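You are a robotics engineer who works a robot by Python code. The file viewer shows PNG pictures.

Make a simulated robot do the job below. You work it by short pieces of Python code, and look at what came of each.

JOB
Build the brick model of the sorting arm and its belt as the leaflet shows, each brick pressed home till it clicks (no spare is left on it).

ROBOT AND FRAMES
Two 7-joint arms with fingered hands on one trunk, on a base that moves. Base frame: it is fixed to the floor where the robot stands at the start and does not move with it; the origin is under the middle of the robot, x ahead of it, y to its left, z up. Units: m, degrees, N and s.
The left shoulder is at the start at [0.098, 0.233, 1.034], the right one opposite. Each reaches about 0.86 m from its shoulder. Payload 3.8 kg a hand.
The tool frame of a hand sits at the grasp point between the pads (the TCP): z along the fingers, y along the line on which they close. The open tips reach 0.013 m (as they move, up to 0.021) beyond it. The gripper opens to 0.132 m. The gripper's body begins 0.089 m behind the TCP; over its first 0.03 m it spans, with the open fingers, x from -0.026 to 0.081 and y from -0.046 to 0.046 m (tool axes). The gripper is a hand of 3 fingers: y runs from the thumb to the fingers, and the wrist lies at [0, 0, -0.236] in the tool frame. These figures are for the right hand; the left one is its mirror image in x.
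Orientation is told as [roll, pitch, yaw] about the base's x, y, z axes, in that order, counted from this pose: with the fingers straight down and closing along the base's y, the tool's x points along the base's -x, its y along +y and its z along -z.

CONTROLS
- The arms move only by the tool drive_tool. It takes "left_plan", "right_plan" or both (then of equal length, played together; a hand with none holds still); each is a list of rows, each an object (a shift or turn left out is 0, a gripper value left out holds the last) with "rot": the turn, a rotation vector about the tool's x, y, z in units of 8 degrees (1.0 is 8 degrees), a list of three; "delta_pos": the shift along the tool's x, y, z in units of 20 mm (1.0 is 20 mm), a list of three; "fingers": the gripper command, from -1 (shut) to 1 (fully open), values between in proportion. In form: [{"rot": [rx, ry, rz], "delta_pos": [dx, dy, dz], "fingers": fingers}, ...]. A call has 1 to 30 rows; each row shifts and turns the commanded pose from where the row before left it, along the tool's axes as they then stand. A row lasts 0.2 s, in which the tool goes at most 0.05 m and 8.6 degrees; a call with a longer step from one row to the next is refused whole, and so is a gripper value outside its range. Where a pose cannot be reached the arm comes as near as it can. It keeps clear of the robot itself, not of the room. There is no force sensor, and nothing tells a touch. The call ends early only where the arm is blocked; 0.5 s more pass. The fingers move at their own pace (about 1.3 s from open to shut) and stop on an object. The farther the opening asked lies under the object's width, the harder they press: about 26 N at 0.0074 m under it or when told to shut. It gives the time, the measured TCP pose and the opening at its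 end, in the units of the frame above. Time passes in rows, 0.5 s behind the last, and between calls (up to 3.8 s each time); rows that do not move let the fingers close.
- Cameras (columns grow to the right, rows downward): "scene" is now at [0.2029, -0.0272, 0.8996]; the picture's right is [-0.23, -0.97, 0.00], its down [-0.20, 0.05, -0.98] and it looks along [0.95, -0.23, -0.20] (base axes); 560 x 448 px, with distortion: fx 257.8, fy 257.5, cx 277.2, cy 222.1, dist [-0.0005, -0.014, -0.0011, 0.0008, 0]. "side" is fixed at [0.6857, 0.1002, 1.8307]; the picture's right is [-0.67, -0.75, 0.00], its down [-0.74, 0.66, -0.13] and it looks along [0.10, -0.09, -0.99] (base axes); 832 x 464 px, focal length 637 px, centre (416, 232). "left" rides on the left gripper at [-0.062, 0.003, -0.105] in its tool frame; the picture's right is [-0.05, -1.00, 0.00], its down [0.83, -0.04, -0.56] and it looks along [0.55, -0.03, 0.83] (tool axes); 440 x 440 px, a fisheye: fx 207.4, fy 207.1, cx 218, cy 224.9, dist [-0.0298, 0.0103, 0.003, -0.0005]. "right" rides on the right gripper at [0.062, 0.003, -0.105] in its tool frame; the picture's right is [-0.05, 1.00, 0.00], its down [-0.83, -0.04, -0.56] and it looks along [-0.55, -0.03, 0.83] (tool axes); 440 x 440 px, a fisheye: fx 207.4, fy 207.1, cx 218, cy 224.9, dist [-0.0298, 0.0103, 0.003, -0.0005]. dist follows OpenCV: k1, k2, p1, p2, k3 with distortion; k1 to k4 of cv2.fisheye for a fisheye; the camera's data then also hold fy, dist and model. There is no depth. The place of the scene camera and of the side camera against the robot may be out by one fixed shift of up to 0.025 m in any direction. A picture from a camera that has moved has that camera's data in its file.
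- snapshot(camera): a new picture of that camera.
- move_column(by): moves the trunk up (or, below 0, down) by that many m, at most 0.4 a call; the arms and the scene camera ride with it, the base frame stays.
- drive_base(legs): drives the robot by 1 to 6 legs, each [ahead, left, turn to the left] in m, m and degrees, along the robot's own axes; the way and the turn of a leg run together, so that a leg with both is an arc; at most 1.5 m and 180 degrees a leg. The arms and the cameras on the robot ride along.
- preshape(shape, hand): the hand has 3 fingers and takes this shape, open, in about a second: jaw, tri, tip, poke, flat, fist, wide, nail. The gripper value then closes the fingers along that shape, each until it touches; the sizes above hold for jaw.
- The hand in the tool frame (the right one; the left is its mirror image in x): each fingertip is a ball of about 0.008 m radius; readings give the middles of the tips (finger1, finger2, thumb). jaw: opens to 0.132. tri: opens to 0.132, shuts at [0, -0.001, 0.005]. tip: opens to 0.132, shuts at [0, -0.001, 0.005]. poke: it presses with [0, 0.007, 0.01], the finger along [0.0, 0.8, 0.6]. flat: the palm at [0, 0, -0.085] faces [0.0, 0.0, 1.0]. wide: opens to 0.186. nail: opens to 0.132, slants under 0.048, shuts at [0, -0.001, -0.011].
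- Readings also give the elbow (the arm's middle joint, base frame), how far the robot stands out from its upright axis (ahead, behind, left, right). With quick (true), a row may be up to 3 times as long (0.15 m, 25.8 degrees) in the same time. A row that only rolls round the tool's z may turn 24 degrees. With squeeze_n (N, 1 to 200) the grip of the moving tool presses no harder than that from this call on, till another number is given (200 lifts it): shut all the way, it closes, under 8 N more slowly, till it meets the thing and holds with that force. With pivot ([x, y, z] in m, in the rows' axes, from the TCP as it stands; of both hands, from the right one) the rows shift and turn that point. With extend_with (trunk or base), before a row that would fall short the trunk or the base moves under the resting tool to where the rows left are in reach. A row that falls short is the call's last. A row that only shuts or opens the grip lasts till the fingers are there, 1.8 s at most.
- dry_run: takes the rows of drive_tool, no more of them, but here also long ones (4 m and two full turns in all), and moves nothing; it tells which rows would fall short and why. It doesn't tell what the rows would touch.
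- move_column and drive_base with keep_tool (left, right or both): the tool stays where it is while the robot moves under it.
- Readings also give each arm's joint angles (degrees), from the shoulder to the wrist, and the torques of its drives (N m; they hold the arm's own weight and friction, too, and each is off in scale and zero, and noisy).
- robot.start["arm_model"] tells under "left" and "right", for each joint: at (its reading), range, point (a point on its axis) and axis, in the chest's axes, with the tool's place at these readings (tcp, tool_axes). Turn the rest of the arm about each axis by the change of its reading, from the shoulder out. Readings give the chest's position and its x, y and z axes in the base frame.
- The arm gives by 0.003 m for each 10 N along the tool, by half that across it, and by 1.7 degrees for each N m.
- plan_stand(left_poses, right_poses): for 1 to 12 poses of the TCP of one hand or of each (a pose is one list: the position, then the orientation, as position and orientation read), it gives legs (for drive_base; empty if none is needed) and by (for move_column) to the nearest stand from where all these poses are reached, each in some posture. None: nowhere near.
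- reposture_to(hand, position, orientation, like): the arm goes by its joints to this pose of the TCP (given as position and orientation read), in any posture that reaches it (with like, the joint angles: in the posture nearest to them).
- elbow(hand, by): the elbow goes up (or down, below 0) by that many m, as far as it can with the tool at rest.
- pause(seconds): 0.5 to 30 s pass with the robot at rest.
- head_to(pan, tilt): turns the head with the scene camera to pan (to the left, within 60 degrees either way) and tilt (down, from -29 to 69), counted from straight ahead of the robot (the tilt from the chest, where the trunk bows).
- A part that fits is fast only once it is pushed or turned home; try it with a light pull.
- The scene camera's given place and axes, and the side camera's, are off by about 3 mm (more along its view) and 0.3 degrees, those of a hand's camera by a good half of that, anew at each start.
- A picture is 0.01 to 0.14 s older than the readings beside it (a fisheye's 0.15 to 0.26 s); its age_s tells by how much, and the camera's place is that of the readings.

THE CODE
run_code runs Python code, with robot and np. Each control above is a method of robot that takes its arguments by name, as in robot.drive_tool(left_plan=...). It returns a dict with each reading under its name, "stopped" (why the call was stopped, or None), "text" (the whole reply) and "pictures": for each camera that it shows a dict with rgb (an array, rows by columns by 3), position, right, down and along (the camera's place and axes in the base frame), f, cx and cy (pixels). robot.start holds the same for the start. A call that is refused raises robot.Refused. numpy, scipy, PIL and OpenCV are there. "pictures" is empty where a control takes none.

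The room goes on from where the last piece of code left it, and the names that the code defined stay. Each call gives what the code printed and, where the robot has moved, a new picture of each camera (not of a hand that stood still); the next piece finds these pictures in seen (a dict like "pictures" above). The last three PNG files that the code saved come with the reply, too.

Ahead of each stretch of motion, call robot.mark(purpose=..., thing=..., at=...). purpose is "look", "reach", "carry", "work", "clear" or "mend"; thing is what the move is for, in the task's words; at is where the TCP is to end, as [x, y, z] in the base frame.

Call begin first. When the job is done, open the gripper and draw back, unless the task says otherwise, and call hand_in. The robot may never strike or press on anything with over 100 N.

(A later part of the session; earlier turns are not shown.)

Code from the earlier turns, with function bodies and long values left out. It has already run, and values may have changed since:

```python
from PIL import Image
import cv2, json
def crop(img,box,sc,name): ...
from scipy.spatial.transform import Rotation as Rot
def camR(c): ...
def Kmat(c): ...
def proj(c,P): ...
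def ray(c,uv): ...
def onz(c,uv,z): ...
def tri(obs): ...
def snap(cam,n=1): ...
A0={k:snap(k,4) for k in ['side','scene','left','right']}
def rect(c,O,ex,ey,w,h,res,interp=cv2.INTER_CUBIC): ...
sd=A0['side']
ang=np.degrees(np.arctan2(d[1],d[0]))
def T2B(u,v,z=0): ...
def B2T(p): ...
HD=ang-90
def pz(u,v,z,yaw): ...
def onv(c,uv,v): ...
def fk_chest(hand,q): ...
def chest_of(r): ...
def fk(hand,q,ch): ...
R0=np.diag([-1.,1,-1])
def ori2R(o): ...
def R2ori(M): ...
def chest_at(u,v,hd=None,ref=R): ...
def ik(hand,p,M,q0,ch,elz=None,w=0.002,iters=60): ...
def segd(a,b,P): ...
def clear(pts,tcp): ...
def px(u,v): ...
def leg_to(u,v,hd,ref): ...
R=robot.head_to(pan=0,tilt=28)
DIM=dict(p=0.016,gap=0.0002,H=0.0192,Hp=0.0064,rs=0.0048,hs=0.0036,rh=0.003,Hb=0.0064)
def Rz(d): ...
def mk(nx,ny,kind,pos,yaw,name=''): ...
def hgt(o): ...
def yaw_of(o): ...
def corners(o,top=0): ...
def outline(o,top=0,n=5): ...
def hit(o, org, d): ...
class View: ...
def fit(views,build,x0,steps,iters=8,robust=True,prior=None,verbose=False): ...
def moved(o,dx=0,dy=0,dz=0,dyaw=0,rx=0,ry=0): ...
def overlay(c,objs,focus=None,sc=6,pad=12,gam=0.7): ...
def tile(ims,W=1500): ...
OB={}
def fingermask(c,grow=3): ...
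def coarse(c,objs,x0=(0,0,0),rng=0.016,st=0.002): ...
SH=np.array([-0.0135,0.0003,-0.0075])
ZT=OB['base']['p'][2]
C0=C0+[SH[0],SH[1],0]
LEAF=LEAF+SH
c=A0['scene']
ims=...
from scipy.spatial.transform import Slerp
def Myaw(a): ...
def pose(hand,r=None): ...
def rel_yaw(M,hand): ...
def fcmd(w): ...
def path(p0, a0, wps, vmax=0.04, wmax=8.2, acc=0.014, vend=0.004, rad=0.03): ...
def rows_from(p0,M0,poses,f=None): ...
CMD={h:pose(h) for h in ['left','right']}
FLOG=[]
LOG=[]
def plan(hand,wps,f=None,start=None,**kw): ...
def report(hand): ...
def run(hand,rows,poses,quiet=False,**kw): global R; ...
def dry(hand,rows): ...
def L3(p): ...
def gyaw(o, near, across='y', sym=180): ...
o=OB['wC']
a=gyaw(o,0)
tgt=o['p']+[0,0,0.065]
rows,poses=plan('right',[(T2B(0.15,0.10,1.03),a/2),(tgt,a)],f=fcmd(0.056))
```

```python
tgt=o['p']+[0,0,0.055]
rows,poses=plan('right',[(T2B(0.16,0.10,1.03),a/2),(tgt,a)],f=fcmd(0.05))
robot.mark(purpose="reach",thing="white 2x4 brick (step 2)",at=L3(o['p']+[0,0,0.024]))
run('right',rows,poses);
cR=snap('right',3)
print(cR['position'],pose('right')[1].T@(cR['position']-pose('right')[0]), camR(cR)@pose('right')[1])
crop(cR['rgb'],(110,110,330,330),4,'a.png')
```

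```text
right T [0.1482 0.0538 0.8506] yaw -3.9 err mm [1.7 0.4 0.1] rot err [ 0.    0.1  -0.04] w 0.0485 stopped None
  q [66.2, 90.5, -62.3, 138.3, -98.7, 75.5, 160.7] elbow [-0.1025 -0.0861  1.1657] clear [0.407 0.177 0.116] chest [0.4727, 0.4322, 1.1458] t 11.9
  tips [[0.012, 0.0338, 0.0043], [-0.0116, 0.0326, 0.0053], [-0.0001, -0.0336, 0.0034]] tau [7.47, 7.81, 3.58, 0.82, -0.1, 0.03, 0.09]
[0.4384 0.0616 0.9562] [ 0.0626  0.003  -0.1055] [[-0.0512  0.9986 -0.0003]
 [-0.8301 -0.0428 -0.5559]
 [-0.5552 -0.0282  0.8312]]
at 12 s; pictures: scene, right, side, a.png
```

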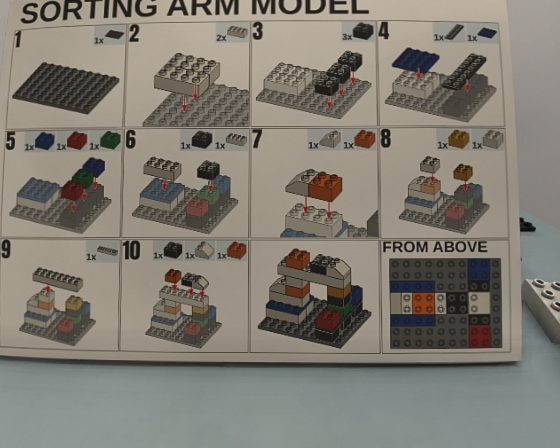

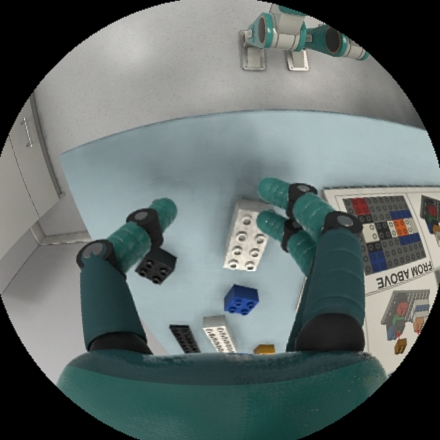

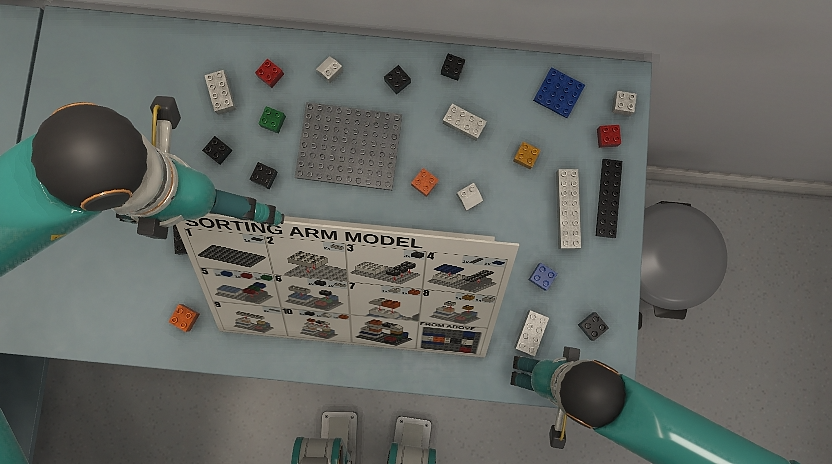

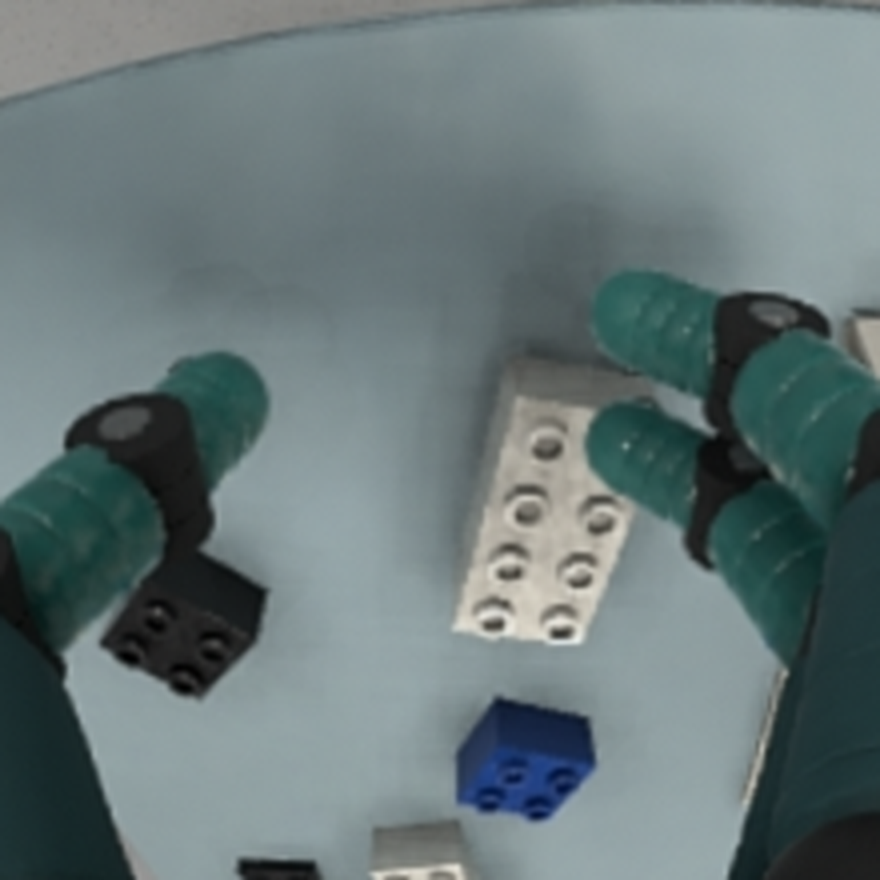

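```python
def sidecam(n=3):
    c=snap('side',n);c['position']=c['position']+SH;return c
def fit_side(c,o,iters=10):
    v=View(c,[o],sig=0.5,mask=None);x,s_,ex=fit([v],lambda x:[moved(o,x[0],x[1],0,x[2])],[0,0,0],[.0005,.0005,1.],iters=iters);return moved(o,x[0],x[1],0,x[2]),x,ex[0]
sc_=sidecam()
o=dict(OB['wC']);p=onz(sc_,(532.5,332.5),ZT+.0192)[0];p[2]=ZT;o['p']=p;o=moved(o,dyaw=-12)
o,x,ex=fit_side(sc_,o,16);print(B2T(o['p']),yaw_of(o)-ang-180,ex);OB['wC']=o
for k in OB:
    _,x,ex=fit_side(sc_,OB[k],5);print(k,np.round(x*[1000,1000,1],1),ex,end=' | ')
v=View(cR,[o],mask=fingermask(cR));x,s_,ex=fit([v],lambda x:[moved(o,*x)],[0,0,0,0],[.0004,.0004,.0004,.7],iters=20);print('\n',x,s_,ex)
oh=moved(o,*x)
Image.fromarray(tile(list(overlay(cR,[oh],sc=6))+[overlay(sc_,[o],sc=6)[0]])).save('a.png')
```

```text
[0.1698 0.1111 0.7955] -286.6686568594731 0.64
wA [ 0.1 -0.   0.1] 0.64 | redA [ 0.  -0.  -0.1] 0.57 | slA [0.  0.  0.4] 0.64 | k1 [0. 0. 0.] 0.55 | k2 [ 0.1 -0.1 -0.3] 0.59 | green [ 0.1  0.  -0.2] 0.56 | k3 [-0.  -0.  -0.1] 0.63 | k4 [-0.  -0.   0.3] 0.5 | wB [ 0.1 -0.  -0.2] 0.59 | orA [ 0.1 -0.1 -0. ] 0.57 | slB [-0.   0.1  0.2] 0.71 | yel [ 0.  -0.1  0.1] 0.48 | bpl [-0. -0. -0.] 0.52 | w22 [-0.1 -0.  -0.1] 0.66 | redB [-0.  -0.  -0.3] 0.59 | kpl [ 0. -0. -0.] 0.55 | w28 [ 0.  -0.1 -0. ] 0.63 | blue [ 0.  0. -0.] 0.6 | k5 [ 0.  -0.  -0.2] 0.5 | wC [ 0. -0.  0.] 0.64 | orB [ 0.   0.1 -0.1] 0.52 | base [0.1 0.  0. ] 0.29 | 
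 [-0.0053  0.0026  0.0035 -0.3234] [0.0001 0.0001 0.0001 0.067 ] [0.81]
at 12 s; pictures: a.png
```

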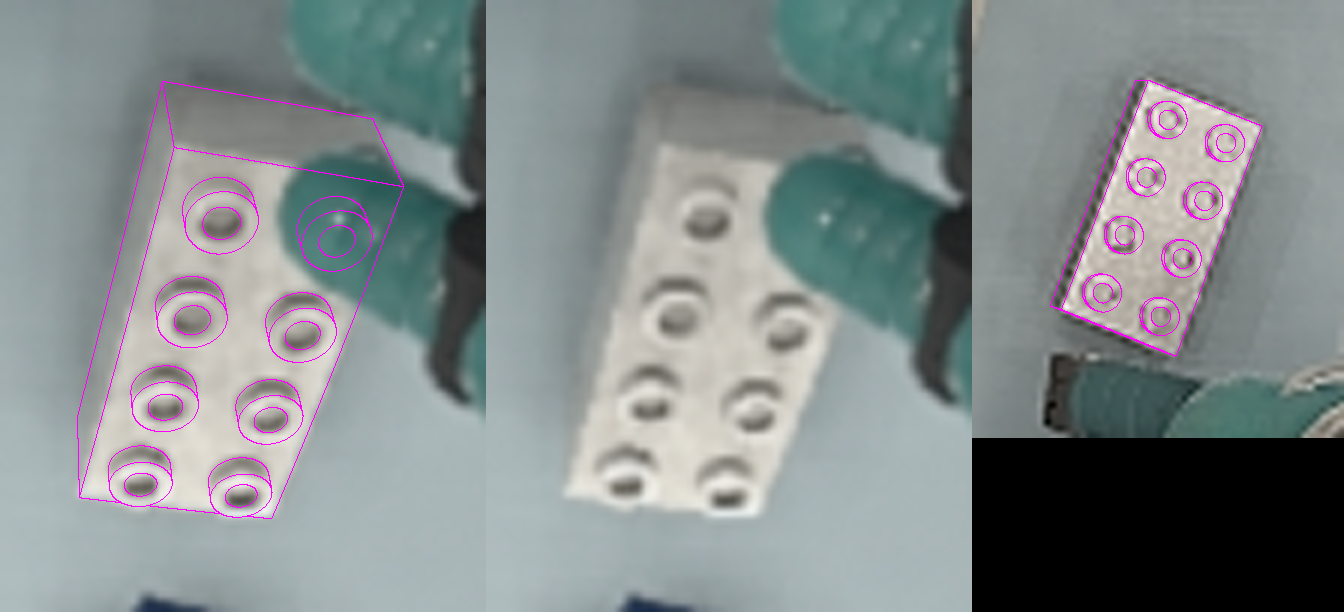

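```python
def totool(c,hand,r=None):
    p,M=pose(hand,r);n=dict(c);n['position']=M.T@(c['position']-p)
    for k in ('right','down','along'): n[k]=M.T@c[k]
    return n
ct=totool(cR,'right')
def onx(c,uv,x):
    d=ray(c,uv);return c['position']+d*((x-c['position'][0])/d[:,0])[:,None]
print('thumb DIP,PIP caps',onx(ct,[(141,216),(87,252)],0.011))
print('f1 DIP,PIP caps',onx(ct,[(303,188),(345,221)],0.023))
im=cv2.resize(cR['rgb'],None,fx=8,fy=8,interpolation=cv2.INTER_CUBIC)
def ballring(c,ctr,r=0.008,n=60):
    d=np.array(ctr)-c['position'];L=np.linalg.norm(d);d/=L;a=np.cross(d,[1,0,0]);a/=np.linalg.norm(a);b=np.cross(d,a);t=np.linspace(0,2*np.pi,n)
    return proj(c,np.array(ctr)-d*r*r/L+r*np.sqrt(1-r*r/L/L)*(np.cos(t)[:,None]*a+np.sin(t)[:,None]*b))
for tp in R['right_fingertips']:
    for u_ in ballring(ct,tp): cv2.circle(im,tuple(((u_+.5)*8).astype(int)),1,(255,0,255),-1)
Image.fromarray(im[165*8:260*8,120*8:320*8]).save('a.png')
def cammod(c,x):
    n=dict(c);Rc=camR(c);n['position']=c['position']+np.array(x[:3]);Rn=Rot.from_rotvec(np.radians(x[3:6])).as_matrix()
    for k in ('right','down','along'): n[k]=Rn@c[k]
    return n
def rigid(o,c,x):   # object moved as if the camera had been moved by x
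    Rn=Rot.from_rotvec(np.radians(x[3:6])).as_matrix();n=dict(o);n['p']=c['position']+Rn.T@(o['p']-c['position']-np.array(x[:3]));n['M']=Rn.T@o['M'];return n
fm=fingermask(cR,5)
for k in ['wC','k5','blue']:
    o=OB[k];o=moved(o,-.002,.002);v=View(cR,[o],mask=fm)
    for gam in [1,2.2]:
        v=View(cR,[o],mask=fm,gamma=gam)
        x,s_,ex=fit([v],lambda x:[moved(o,*x)],[0,0,0,0],[.0004,.0004,.0004,.7],iters=25);print(k,gam,x+[-.002,.002,0,0],s_,ex)
    x,s_,ex=fit([v],lambda x:[moved(o,x[0],x[1],0,x[2])],[0,0,0],[.0004,.0004,.7],iters=25);print(k,'zfix',x+[-.002,.002,0],s_,ex)
```

```text
thumb DIP,PIP caps [[ 0.011  -0.0402 -0.0167]
 [ 0.011  -0.0594 -0.0459]]
f1 DIP,PIP caps [[ 0.023   0.0429 -0.0167]
 [ 0.023   0.0502 -0.0473]]
wC 1 [-0.0056  0.0029  0.004  -0.3165] [0.0001 0.0001 0.0001 0.0674] [0.81]
wC 2.2 [-0.0052  0.0026  0.0034 -0.3297] [0.0001 0.0001 0.0001 0.0764] [0.75]
wC zfix [-0.0031  0.0007 -0.2613] [0.     0.     0.0891] [0.59]
k5 1 [ 0.0004 -0.0024  0.001  -0.3631] [0.0001 0.0001 0.0001 0.1534] [0.77]
k5 2.2 [-0.0035  0.0003 -0.0021  0.3977] [0.0008 0.002  0.0019 2.1311] [0.04]
k5 zfix [-0.0041  0.0024  1.3453] [0.0005 0.0006 2.1502] [0.04]
blue 1 [ 0.0006 -0.0011  0.0023  0.3011] [0.0001 0.0001 0.0001 0.176 ] [0.9]
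blue 2.2 [-0.0004  0.0001  0.0034  0.2147] [0.0001 0.0001 0.0001 0.212 ] [0.87]
blue zfix [ 0.0028 -0.0032 -0.8386] [0.0001 0.0001 0.2762] [0.82]
at 12 s; pictures: a.png
```

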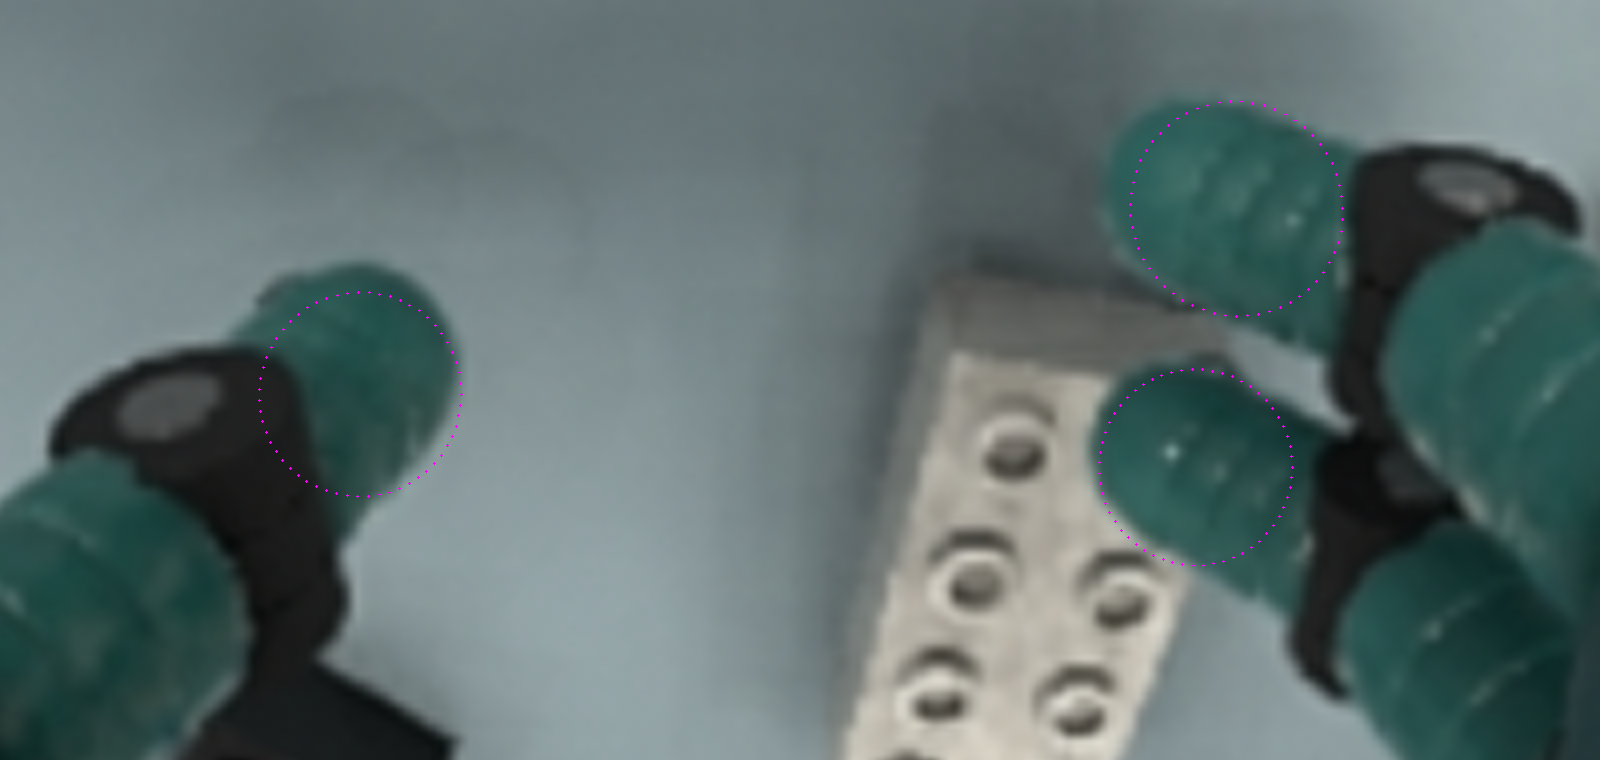

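```python
ks=['wC','k5','blue','w28','kpl']
fm=fingermask(cR,4)
yy,xx=np.mgrid[:440,:440]
ob=[OB[k] for k in ks]
vs=[View(cR,[o],mask=fm) for o in ob]
x,s_,ex=fit(vs,lambda x:[[rigid(o,cR,list(x)+[0,0,0])] for o in ob],[0.002,0,-.002],[.0004]*3,iters=25);print(x,s_,ex)
x6,s_,ex=fit(vs,lambda x:[[rigid(o,cR,x)] for o in ob],list(x)+[0,0,0],[.0004]*3+[.15]*3,iters=25);print(x6,s_,ex)
Image.fromarray(tile([overlay(cR,[rigid(o,cR,list(x)+[0,0,0])],sc=6)[0] for o in ob])).save('a.png')
o=OB['wC'];v=View(cR,[o],mask=fm)
x,s_,ex=fit([v],lambda x:[moved(o,*x)],[-.005,.0026,.0035,0,0,0],[.0004,.0004,.0004,.7,.7,.7],iters=25);print(x,s_,ex)
```

```text
[ 0.0001  0.0005 -0.0029] [0.     0.0001 0.    ] [0.13 0.77 0.88 0.64 0.64]
[ 0.0003  0.0006 -0.0028 -0.0431  0.1117  0.0226] [0.0001 0.0001 0.0001 0.0183 0.0204 0.0172] [0.13 0.78 0.89 0.63 0.63]
[-0.0055  0.0028  0.0039 -0.3331  0.0274 -0.1303] [0.0001 0.0001 0.0001 0.071  0.1349 0.0822] [0.82]
at 12 s; pictures: a.png
```

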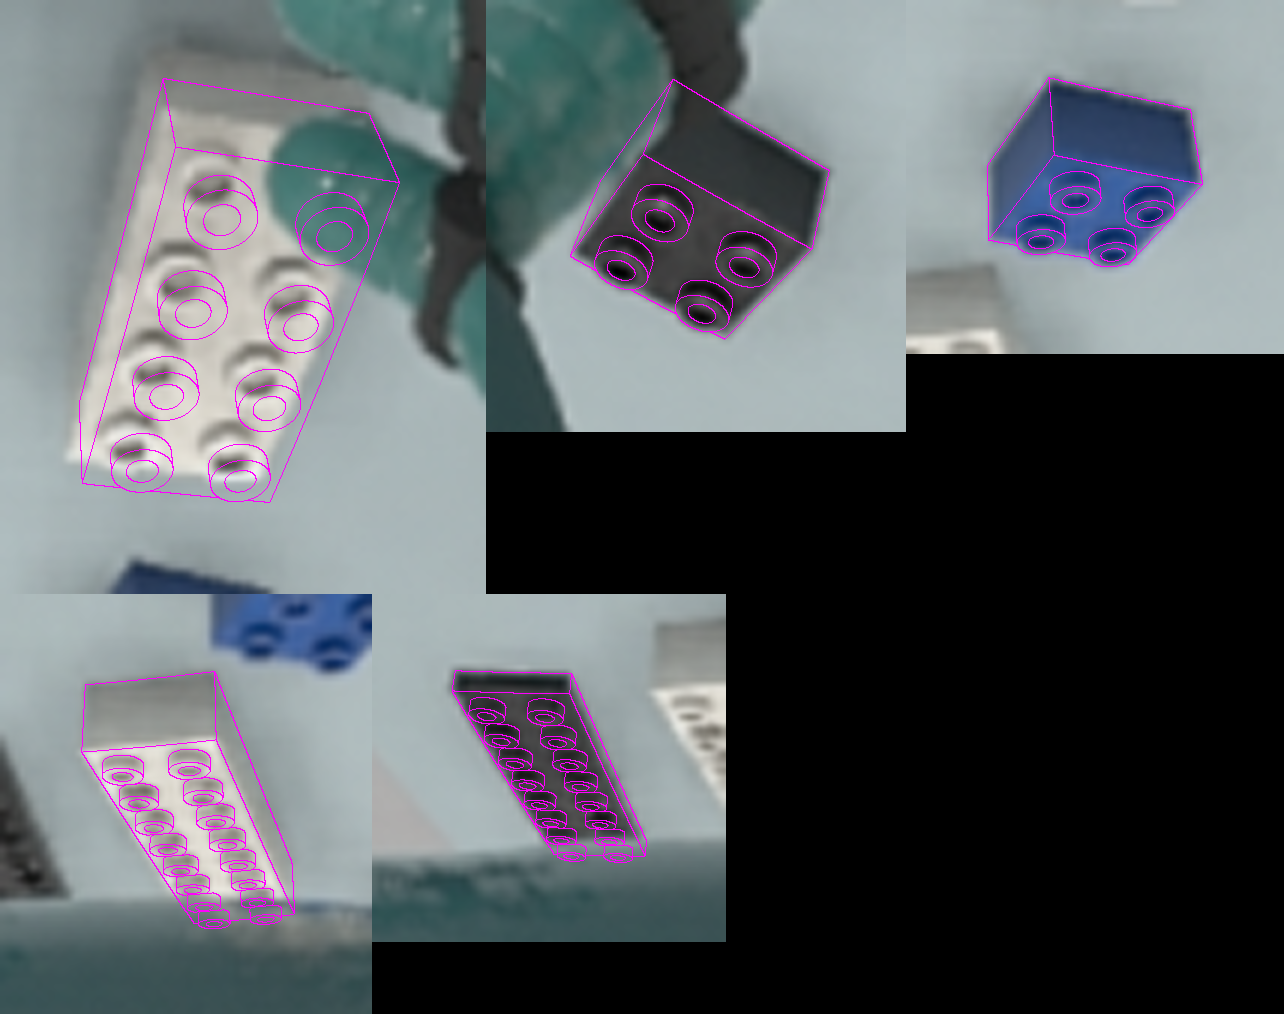

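```python
c2=snap('right',3);print(c2['age_s'],cR['age_s'],c2['position']-cR['position'])
o=OB['wC'];v=View(c2,[o],mask=fingermask(c2,4))
x,s_,ex=fit([v],lambda x:[moved(o,*x)],[-.002,.001,.003,0],[.0004,.0004,.0004,.7],iters=25);print(x,s_,ex)
s2=sidecam();print(fit_side(s2,o)[1:]); 
s3=dict(seen['side']);s3['position']=s3['position']+SH;print(fit_side(s3,o)[1:])
Image.fromarray(tile([cv2.resize(i[160:320,130:320],None,fx=4,fy=4,interpolation=cv2.INTER_CUBIC) for i in (cR['rgb'],c2['rgb'])],1600)).save('a.png')
```

```text
0.217 0.217 [0. 0. 0.]
[-0.0055  0.0028  0.0039 -0.3267] [0.0001 0.0001 0.0001 0.0656] [0.82]
(array([ 0.    , -0.    ,  0.0136]), np.float64(0.64))
(array([ 0.    , -0.    ,  0.0299]), np.float64(0.64))
at 12 s; pictures: a.png
```

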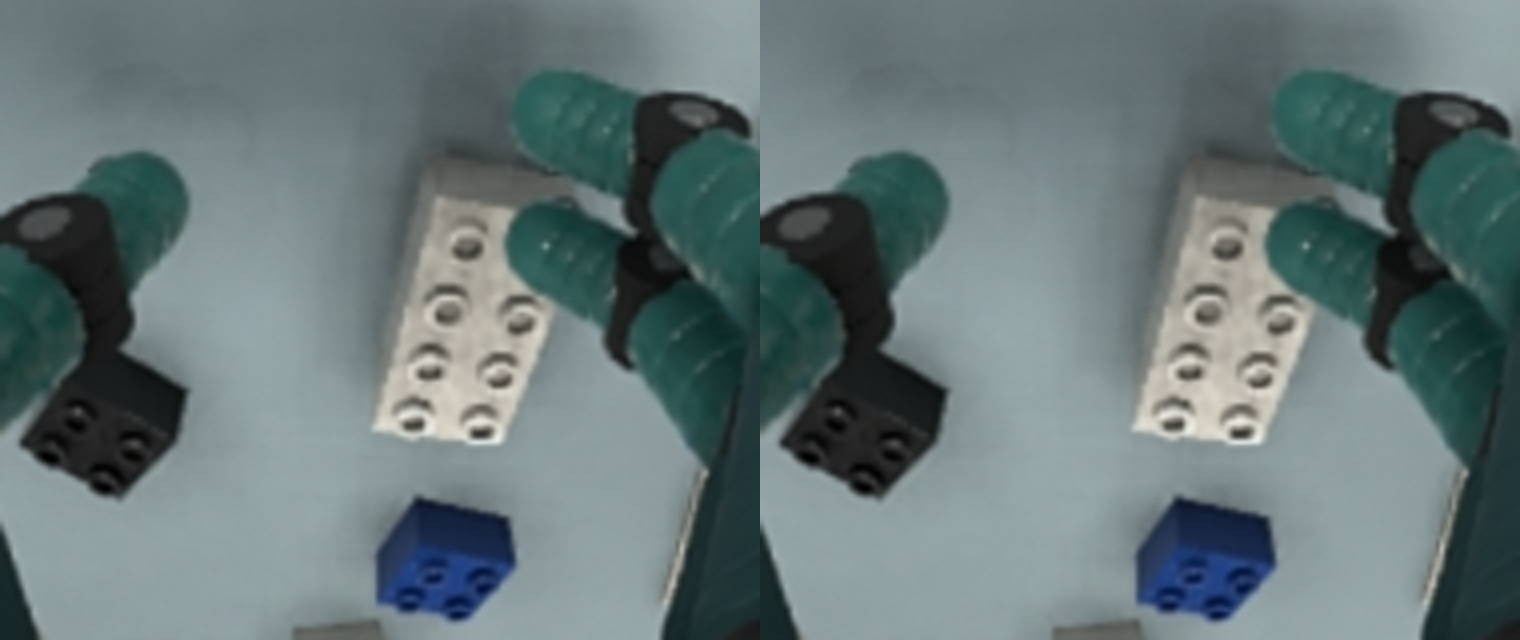

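```python
def hold(rows,poses,n=1):
    return rows+[{'delta_pos':[0,0,0],'rot':[0,0,0]} for i in range(n)],poses+[poses[-1]]*n
o=OB['wC'];a=gyaw(o,80,'x');print(a)
rows,poses=hold(*plan('right',[(o['p']+[0,0,0.052],a)],f=fcmd(0.08)))
robot.mark(purpose="mend",thing="white 2x4 brick (step 2), which has slid away",at=L3(o['p']+[0,0,0.021]))
run('right',rows,poses);
def look_brick(hand,k,n=3,show=True,free=(0,1,2,3),x0=(0,0,0.002,0)):
    c=snap(hand,n);o=OB[k];fm=fingermask(c,4);o0=moved(o,*x0)
    v=View(c,[o0],mask=fm,sig=1.5,hp=5,ss=2,pad=14);x,s_,ex=fit([v],lambda x:[moved(o0,x[0],x[1],0,x[2])],[0,0,0],[.001,.001,1.5],iters=8,robust=False)
    o0=moved(o0,x[0],x[1],0,x[2]);v=View(c,[o0],mask=fm)
    x,s_,ex=fit([v],lambda x:[moved(o0,*x)],[0,0,0,0],[.0004,.0004,.0004,.7],iters=15);oh=moved(o0,*x)
    print(k,'hand-side mm',np.round((oh['p']-o['p'])*1000,1),'dyaw %.2f'%((yaw_of(oh)-yaw_of(o)+180)%360-180),'ex',ex,'z',round(oh['p'][2],4))
    if show: Image.fromarray(tile(list(overlay(c,[oh],sc=5)))).save('a.png')
    return oh,c
oh,c=look_brick('right','wC')
```

```text
73.33134314052685
right T [0.1697 0.1114 0.8474] yaw 73.2 err mm [ 0.2 -0.3 -0.1] rot err [-0.1  -0.1   0.13] w 0.0796 stopped None
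  q [72.6, 80.8, -64.6, 126.8, -97.4, 79.4, 81.2] elbow [-0.0816 -0.0414  1.1429] clear [0.384 0.122 0.071] chest [0.4727, 0.4322, 1.1459] t 14.7
  tips [[0.0117, 0.0476, 0.0061], [-0.0114, 0.0484, 0.0063], [-0.0005, -0.0494, 0.0044]] tau [10.07, 6.71, 4.5, 0.6, -0.08, 0.05, 0.11]
wC hand-side mm [ 2.1 -0.2  3.6] dyaw 1.27 ex [0.65] z 0.7991
at 15 s; pictures: scene, right, side, a.png
```

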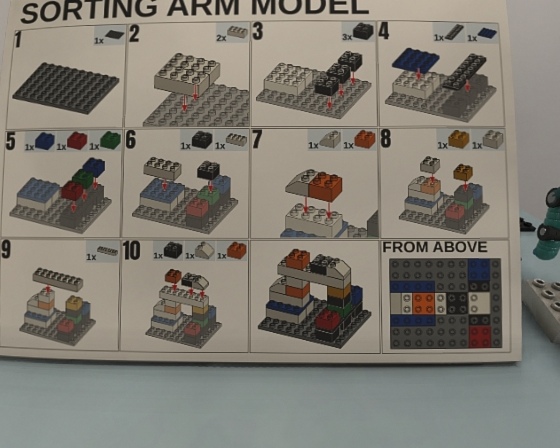

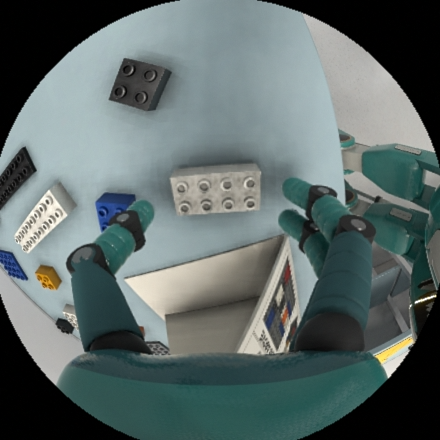

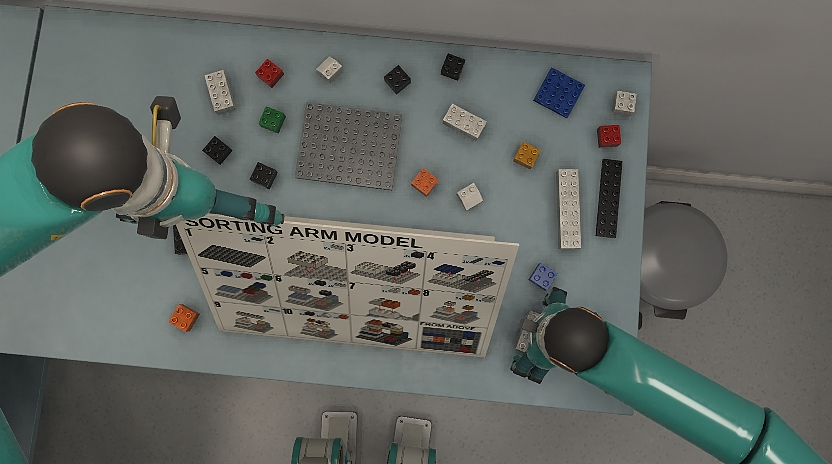

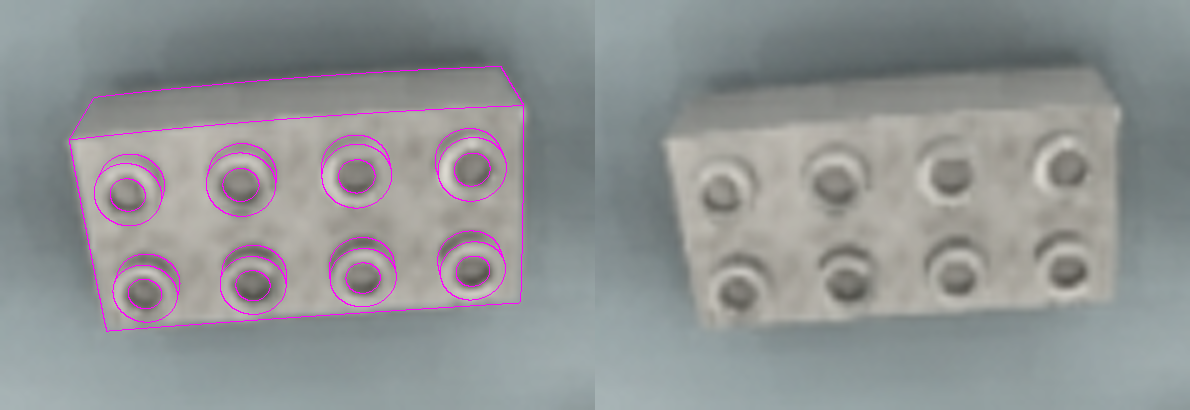

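```python
cC=c
sd2=dict(sd);sd2['position']=sd['position']+SH
def along_ray(o,c,dz):
    d=o['p']+[0,0,hgt(o)]-c['position'];return moved(o,*(d*dz/d[2]))
for k in ['base','w28','kpl','bpl','wA','wB']:
    o=OB[k];v=View(sd2,[o],sig=0.5,ss=4)
    x,s_,ex=fit([v],lambda x:[moved(along_ray(o,sd2,x[3]),x[0],x[1],0,x[2])],[0,0,0,0],[.0005,.0005,.5,.006],iters=15);print(k,x,s_,ex)
for k in ['k5','blue','w28','kpl','yel']:
    o=moved(OB[k],.002,0,.003);v=View(cC,[o],mask=fingermask(cC,4))
    x,s_,ex=fit([v],lambda x:[moved(o,*x)],[0,0,0,0],[.0004,.0004,.0004,.7],iters=25);print(k,x+[.002,0,.003,0],s_,ex)
```

```text
base [ 0.0002 -0.0002  0.0502  0.0074] [0.     0.     0.0313 0.0005] [0.38]
w28 [ 0.     -0.0001 -0.0004  0.0038] [0.0001 0.0001 0.0545 0.0011] [0.64]
kpl [-0.     -0.      0.0395 -0.003 ] [0.0001 0.0001 0.0653 0.0012] [0.54]
bpl [ 0.     -0.0001  0.0085  0.0011] [0.0001 0.0001 0.1141 0.0015] [0.51]
wA [ 0.0002 -0.     -0.0431  0.0071] [0.0001 0.0001 0.1109 0.0017] [0.66]
wB [-0.     -0.0001 -0.1263  0.0068] [0.0001 0.0001 0.1388 0.0021] [0.61]
k5 [ 0.0039 -0.0015  0.0021  0.779 ] [0.     0.0001 0.0001 0.0963] [0.66]
blue [0.0048 0.0005 0.0015 1.5971] [0.0001 0.0001 0.0002 0.1836] [0.65]
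w28 [0.0045 0.003  0.004  1.0931] [0.0001 0.0001 0.0001 0.0391] [0.83]
kpl [0.0071 0.0011 0.0025 1.0602] [0.0001 0.0002 0.0001 0.0974] [0.85]
yel [0.0068 0.0032 0.0023 1.8015] [0.0002 0.0001 0.0001 0.4003] [0.83]
at 15 s; pictures: none, as the robot has not moved
```

```python
print(len(rows),[round(r['rot'][2]*8,1) for r in rows])
R=robot.pause(seconds=0.5);report('right')
oh,c=look_brick('right','wC',show=False)
for k in ['k5','w28','kpl']:
    o=moved(OB[k],.002,0,.003);v=View(c,[o],mask=fingermask(c,4))
    x,s_,ex=fit([v],lambda x:[moved(o,*x)],[0,0,0,0],[.0004,.0004,.0004,.7],iters=25);print(k,x+[.002,0,.003,0],s_,ex)
print(np.abs(c['img']-cC['img']).mean())
```

```text
13 [-3.3, -5.9, -7.9, -8.1, -8.1, -8.1, -8.1, -8.1, -7.7, -5.9, -4.0, -2.2, 0]
right T [0.1699 0.1114 0.8475] yaw 73.2 err mm [ 0.3 -0.1 -0. ] rot err [-0.1  -0.1   0.13] w 0.0796 stopped None
  q [72.6, 80.8, -64.6, 126.8, -97.4, 79.3, 81.3] elbow [-0.0816 -0.0414  1.1429] clear [0.384 0.122 0.071] chest [0.4727, 0.4322, 1.1459] t 15.2
  tips [[0.0117, 0.0476, 0.0061], [-0.0114, 0.0484, 0.0063], [-0.0005, -0.0494, 0.0044]] tau [9.81, 7.4, 4.25, 0.96, -0.09, 0.06, 0.12]
wC hand-side mm [0.8 0.8 3.7] dyaw -0.00 ex [0.69] z 0.7992
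k5 [ 0.0008  0.0007  0.002  -0.393 ] [0.     0.0001 0.0001 0.1023] [0.65]
w28 [-0.0006  0.0016  0.0041 -0.1768] [0.0001 0.0001 0.0001 0.0393] [0.84]
kpl [ 0.0003  0.0007  0.0029 -0.2129] [0.0001 0.0002 0.0002 0.1067] [0.86]
10.541574
at 15 s; pictures: scene, side
```

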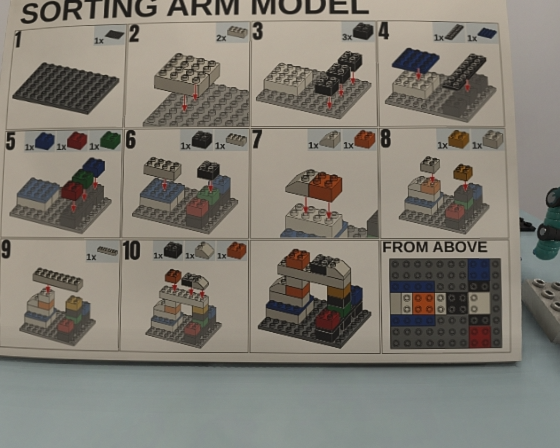

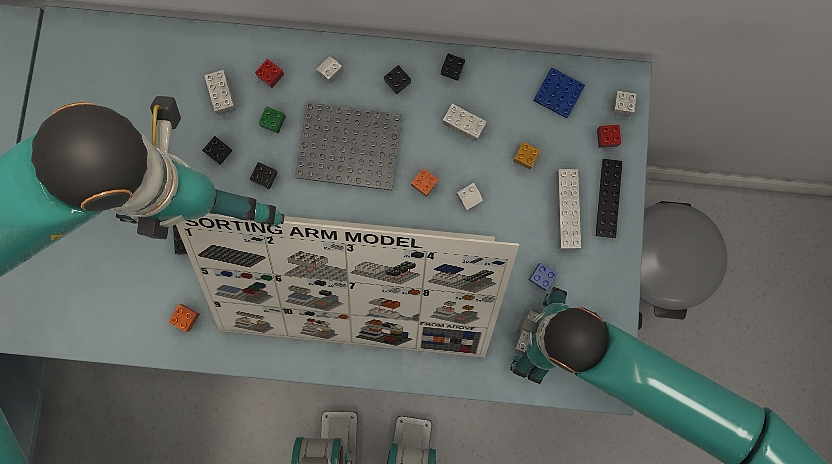

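```python
cC=c;fm=fingermask(c,4)
for gam in [1,1.6,2.2,3]:
  for sig in [0.7,1.0]:
    out=[]
    for k in ['wC','k5','w28','kpl','yel']:
        o=moved(OB[k],.0005,.001,.003);v=View(c,[o],mask=fm,gamma=gam,sig=sig)
        x,s_,ex=fit([v],lambda x:[moved(o,*x)],[0,0,0,0],[.0004,.0004,.0004,.7],iters=12);out.append('%s %s %.2f'%(k,np.round((x[:3]+[.0005,.001,.003])*1000,1),ex[0]))
    print(gam,sig,' | '.join(out))
o=oh;v=View(c,[o],mask=fm,gamma=2.2,sig=0.8);D0=dict(DIM)
def bd(x):
    DIM['rs'],DIM['hs'],DIM['rh'],DIM['gap']=x[4:8];return [moved(o,*x[:4])]
x,s_,ex=fit([v],bd,[0,0,0,0,.0048,.0036,.0025,.0002],[.0004,.0004,.0004,.7,.0002,.0003,.0002,.0003],iters=20);print(x,s_,ex);DIM.update(D0)
```

```text
1 0.7 wC [0.8 0.8 3.6] 0.69 | k5 [0.8 0.7 2. ] 0.65 | w28 [-0.1  1.1  3.6] 0.82 | kpl [0.1 1.  3.2] 0.86 | yel [ 2.1 -1.   2.1] 0.87
1 1.0 wC [0.9 0.8 3.5] 0.67 | k5 [0.8 0.7 2. ] 0.58 | w28 [0.1 0.9 3.4] 0.74 | kpl [0.4 0.8 2.8] 0.81 | yel [ 1.4 -0.5  2.5] 0.80
1.6 0.7 wC [0.8 0.8 3.6] 0.65 | k5 [0.8 0.8 2.2] 0.61 | w28 [-0.3  1.3  3.7] 0.82 | kpl [0.1 1.2 3.1] 0.86 | yel [0.2 0.2 3. ] 0.86
1.6 1.0 wC [0.9 0.8 3.5] 0.63 | k5 [0.8 0.8 2.2] 0.55 | w28 [-0.3  1.3  3.7] 0.74 | kpl [0.  1.1 3.1] 0.81 | yel [0.6 0.  2.8] 0.79
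2.2 0.7 wC [0.9 0.8 3.5] 0.61 | k5 [0.8 0.9 2.5] 0.56 | w28 [-0.1  1.   3.5] 0.81 | kpl [-0.4  2.3  3.9] 0.81 | yel [-0.2  0.5  3.2] 0.83
2.2 1.0 wC [0.9 0.8 3.4] 0.60 | k5 [0.8 1.  2.5] 0.51 | w28 [0.  1.  3.4] 0.74 | kpl [-0.6  2.1  3.9] 0.76 | yel [ 1.1 -0.3  2.6] 0.77
3 0.7 wC [0.9 0.9 3.2] 0.53 | k5 [0.8 1.1 3. ] 0.51 | w28 [-0.3  1.2  3.7] 0.79 | kpl [-1.8  5.5  6.5] 0.71 | yel [-0.5  0.7  3.5] 0.79
3 1.0 wC [0.9 0.8 3.3] 0.53 | k5 [0.8 1.2 3. ] 0.45 | w28 [0.  0.9 3.4] 0.73 | kpl [-2.   5.2  6.3] 0.68 | yel [ 0.8 -0.1  2.8] 0.73
[-0.0002 -0.0002 -0.0001  0.004   0.0045  0.0042  0.0031  0.0006] [0.     0.     0.0001 0.0435 0.     0.0001 0.     0.0001] [0.73]
at 15 s; pictures: none, as the robot has not moved
```

```python
DIM.update(rs=0.0047,hs=0.004,rh=0.0029,gap=0.0003)
d_=np.array([.0005,.0009,.003]);SH=SH+d_;C0=C0+[d_[0],d_[1],0];LEAF=LEAF+d_
for k in OB: OB[k]=moved(OB[k],*d_)
ZT=OB['base']['p'][2]
View.__init__.__defaults__=(3,7,0.7,2.2,None,1.6)
def grip_row(f): return {'delta_pos':[0,0,0],'rot':[0,0,0],'fingers':float(f)}
o=OB['wC'];g=np.r_[oh['p'][:2],ZT+0.0193]
rows,poses=plan('right',[(g,gyaw(oh,80,'x'))],vmax=0.015,acc=0.006,vend=0.002)
rows,poses=rows+[grip_row(-1)],poses+[poses[-1]]
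robot.mark(purpose="reach",thing="white 2x4 brick (step 2)",at=L3(g))
run('right',rows,poses);print(len(rows))
def held_fit(hand,o,c,dof=6,prior=None,others=[],fm=None):
    fm=fingermask(c,4) if fm is None else fm;v=View(c,[o],mask=fm)
    x,s_,ex=fit([v],lambda x:[moved(o,*x)]+others,[0]*dof,[.0004,.0004,.0004,.7,.7,.7][:dof],iters=14,prior=prior);return moved(o,*x),x,s_,ex
def intool(o,hand,r=None):
    p,M=pose(hand,r);n=dict(o);n['p']=M.T@(o['p']-p);n['M']=M.T@o['M'];return n
def fromtool(o,p,M):
    n=dict(o);n['p']=M@o['p']+p;n['M']=M@o['M'];return n
c=snap('right',3);ob_,x,s_,ex=held_fit('right',oh,c);print(x,s_,ex);ht=intool(ob_,'right');print(ht['p'],Rot.from_matrix(R0@ht['M']).as_euler('xyz',degrees=True))
Image.fromarray(tile(list(overlay(c,[ob_],sc=4,pad=25)))).save('a.png')
```

```text
right T [0.1679 0.1122 0.8171] yaw 73.0 err mm [-0.9 -2.  -0.7] rot err [-0.1  -0.    0.33] w 0.0574 stopped None
  q [69.5, 78.6, -66.3, 125.2, -101.8, 77.1, 81.5] elbow [-0.0782 -0.0374  1.1263] clear [0.377 0.109 0.072] chest [0.4727, 0.4322, 1.1459] t 17.8
  tips [[0.0125, 0.0371, 0.0048], [-0.012, 0.0365, 0.0051], [0.0001, -0.0384, 0.0034]] tau [10.5, 7.09, 4.14, 1.08, -0.07, 0.01, 0.07]
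5
[ 0.0019 -0.0012 -0.0004 -0.6494  0.4649 -0.8932] [0.0001 0.     0.0001 0.0647 0.0958 0.1109] [0.7]
[-0.0028 -0.0006  0.0183] [  0.4655  -0.9932 -90.3262]
at 18 s; pictures: scene, right, side, a.png
```

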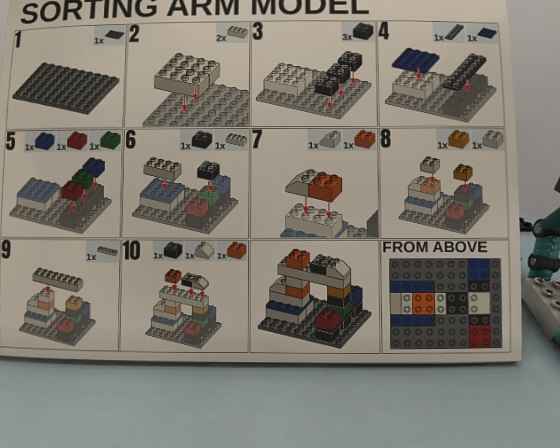

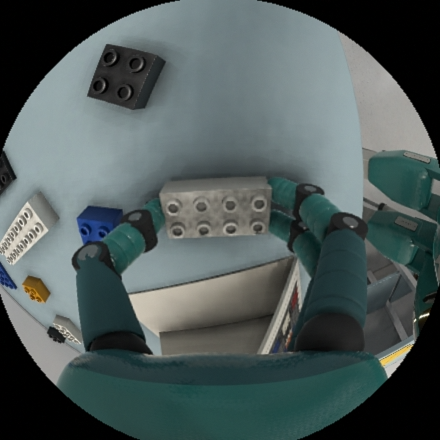

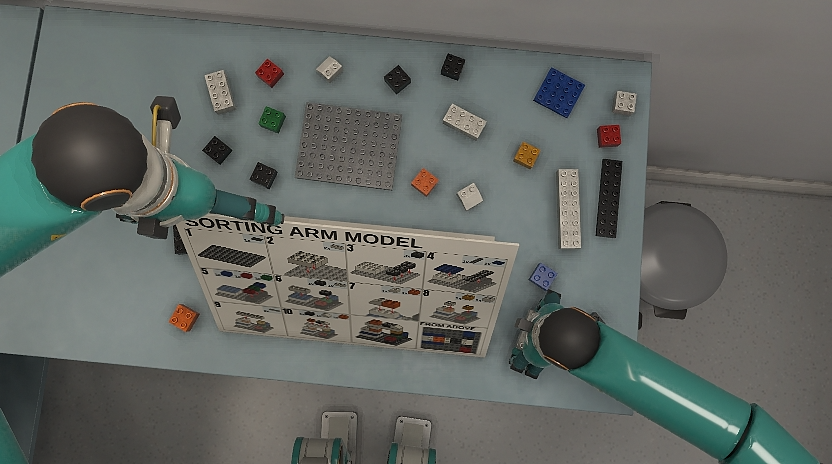

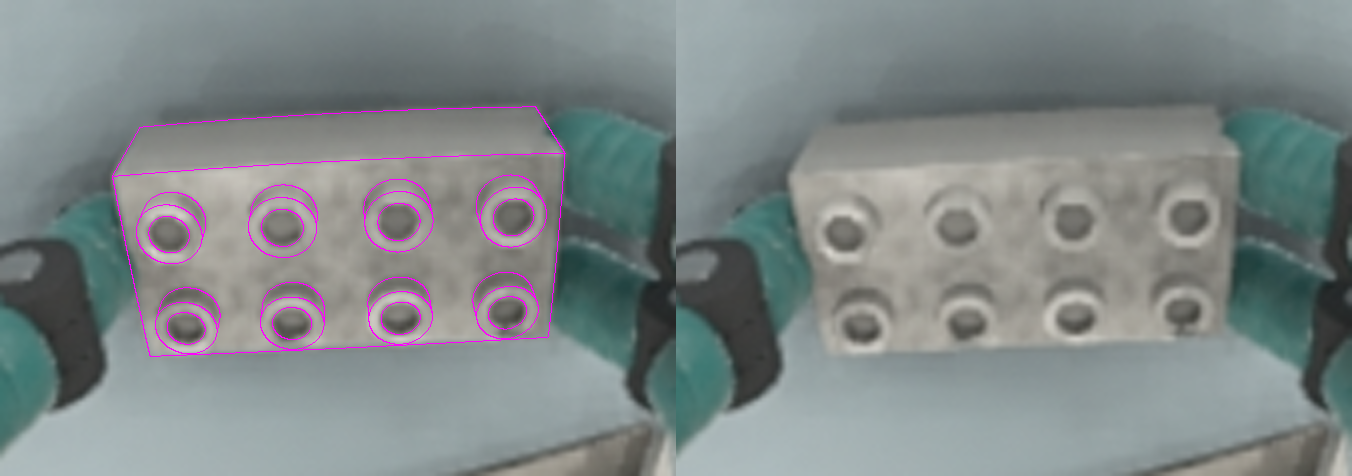

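```python
def localize(c,objs,dof=6,x0=None,extra=[],fm=None,prior=(.01,.01,.01,.25,.25,.4),iters=14):
    fm=fingermask(c,4) if fm is None else fm
    x0=np.zeros(6) if x0 is None else np.array(x0,float)
    vs=[View(c,[rigid(o,c,x0)],mask=fm) for o in objs]
    x,s_,ex=fit(vs,lambda x:[[rigid(o,c,x)]+extra for o in objs],x0,[.0004]*3+[.15]*3,iters=iters,prior=prior);return x,s_,ex
for cc in (cC,c):
    x,s_,ex=localize(cc,[OB[k] for k in ['k5','w28','kpl','yel','blue']]);print(x,s_,ex)
```

```text
[-0.0002  0.0001  0.0002 -0.1038  0.1051  0.1847] [0.     0.     0.     0.0167 0.0156 0.0104] [0.64 0.85 0.86 0.87 0.72]
[-0.0016 -0.0001  0.0011 -0.0801  0.0911  0.2451] [0.     0.     0.     0.0193 0.0145 0.0099] [0.67 0.81 0.82 0.84 0.43]
at 18 s; pictures: none, as the robot has not moved
```

```python
for h,(pc,Mc),r in LOG:
    p,M,_,_=fk(h,r[h+'_joint angles'],chest_of(r));print('read-cmd',np.round((np.array(r[h+'_position'])-pc)*1000,1),'fk-cmd',np.round((p-pc)*1000,1),R2ori(M)-R2ori(Mc),r['robot x, y, heading'],r['chest position'])
print(rows)
print(robot.dry_run(right_plan=[{'delta_pos':[0,0,0],'rot':[0,0,0]}])['text'])
p,M=pose('right');print(np.array(R['right_fingertips'])@M.T+p); p,M=CMD['right'];print(np.array(R['right_fingertips'])@M.T+p)
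```

```text
read-cmd [1.7 0.4 0.1] fk-cmd [ 1.5  2.3 -0.1] [0.0432 0.1314 0.0102] [0.4655, 0.4403, -46.7] [0.4727, 0.4322, 1.1458]
read-cmd [ 0.2 -0.3 -0.1] fk-cmd [0.9 0.5 1. ] [ 0.0667 -0.0158 -0.1546] [0.4655, 0.4403, -46.7] [0.4727, 0.4322, 1.1459]
read-cmd [-0.9 -2.  -0.7] fk-cmd [ 0.1  0.2 -0.4] [ 0.1113 -0.0296 -0.2649] [0.4655, 0.4403, -46.7] [0.4727, 0.4322, 1.1459]
[{'delta_pos': [-0.016967678146680713, 0.005603101813939984, 0.4716690854256078], 'rot': [0.0, 0.0, 2.471395479411272e-05]}, {'delta_pos': [-0.01805737811116465, 0.005963013898553207, 0.501961237747639], 'rot': [0.0, 0.0, 2.6301166901185077e-05]}, {'delta_pos': [-0.01213062630995985, 0.004005896369684971, 0.337209064573174], 'rot': [0.0, 0.0, 1.7668678814553403e-05]}, {'delta_pos': [-0.006265180287100474, 0.0020689674438390555, 0.17416061225358215], 'rot': [0.0, 0.0, 9.12546026677855e-06]}, {'delta_pos': [0, 0, 0], 'rot': [0, 0, 0], 'fingers': -1.0}]
every row is in reach
right fingertips at the last pose, as now bent (base frame): [[0.504, 0.012, 0.813], [0.526, 0.023, 0.813], [0.548, -0.05, 0.814]]
[[ 0.5025  0.0106  0.8124]
 [ 0.5248  0.0208  0.8121]
 [ 0.5467 -0.0519  0.8136]]
[[ 0.5033  0.0125  0.813 ]
 [ 0.5255  0.0228  0.8127]
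 [ 0.5478 -0.0498  0.8144]]
at 18 s; pictures: scene, side
```

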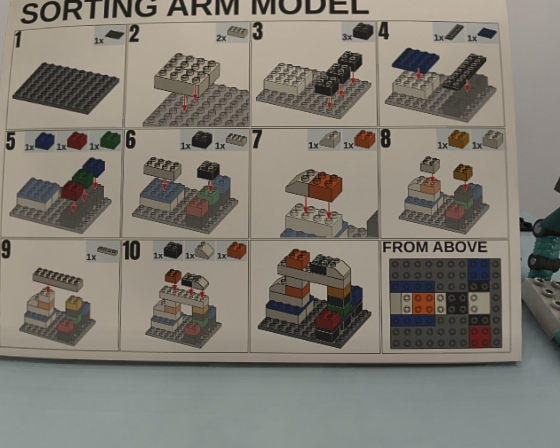

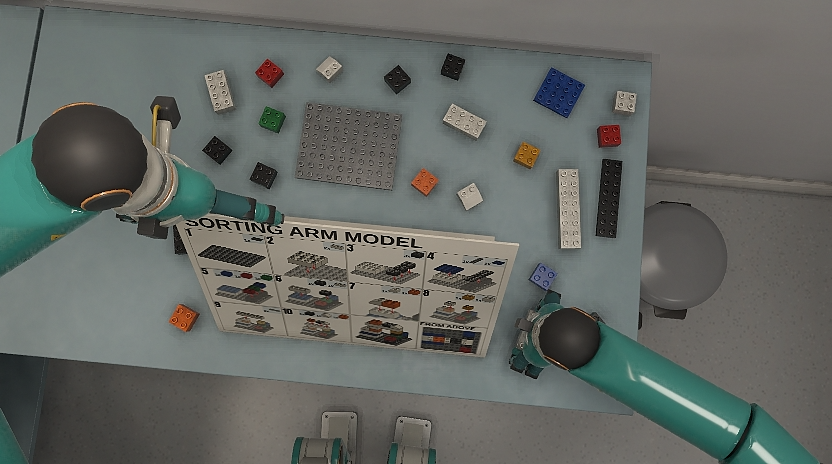

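```python
def swivel(pts):
    s,e,w=pts[1],pts[3],pts[5];a=(w-s)/np.linalg.norm(w-s);z=np.array([0,0,1.]);z=z-a*(a@z);z/=np.linalg.norm(z);d=e-s;d-=a*(a@d)
    return np.degrees(np.arcsin(d@z/np.linalg.norm(d)))
def sim(hand,q,poses,ch):
    out=[]
    for p,M in poses:
        q,e,eo,pts=ik(hand,p,M,q,ch);out.append((q,e,pts,p))
    return out
qs=[[98.5,70.9,-46.1,103.6,-74.9,113.6,150]]+[r['right_joint angles'] for h,_,r in LOG]
ch=chest_of(R)
for i in range(3):
    p0,M0,pt0,_=fk('right',qs[i],ch);p1,M1,pt1,_=fk('right',qs[i+1],ch);sl=Slerp([0,1],Rot.from_matrix([M0,M1]))
    o_=sim('right',qs[i],[(p0+(p1-p0)*t,sl(t).as_matrix()) for t in np.linspace(0,1,20)],ch)[-1]
    print(np.round(o_[0],1),qs[i+1],'elbow z pred/real',o_[2][3,2],pt1[3,2],'swivel start/pred/real',swivel(pt0),swivel(o_[2]),swivel(pt1))
```

```text
[ 59.3  88.9 -53.9 138.1 -99.   78.5 160.2] [66.2, 90.5, -62.3, 138.3, -98.7, 75.5, 160.7] elbow z pred/real 1.1507059730735525 1.1658610532739464 swivel start/pred/real -12.015548520459749 8.653389047323243 11.774829042817164
[ 72.9  80.9 -65.  126.8 -97.4  79.2  81.2] [72.6, 80.8, -64.6, 126.8, -97.4, 79.4, 81.2] elbow z pred/real 1.1441325179545405 1.1433070595422208 swivel start/pred/real 11.774829042817164 7.19728784733051 7.02011172706741
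[  69.8   78.7  -66.7  125.2 -101.7   76.9   81.5] [69.5, 78.6, -66.3, 125.2, -101.8, 77.1, 81.5] elbow z pred/real 1.1270243358315908 1.1261501037413435 swivel start/pred/real 7.02011172706741 7.565754459170927 7.371555618099654
at 18 s; pictures: none, as the robot has not moved
```

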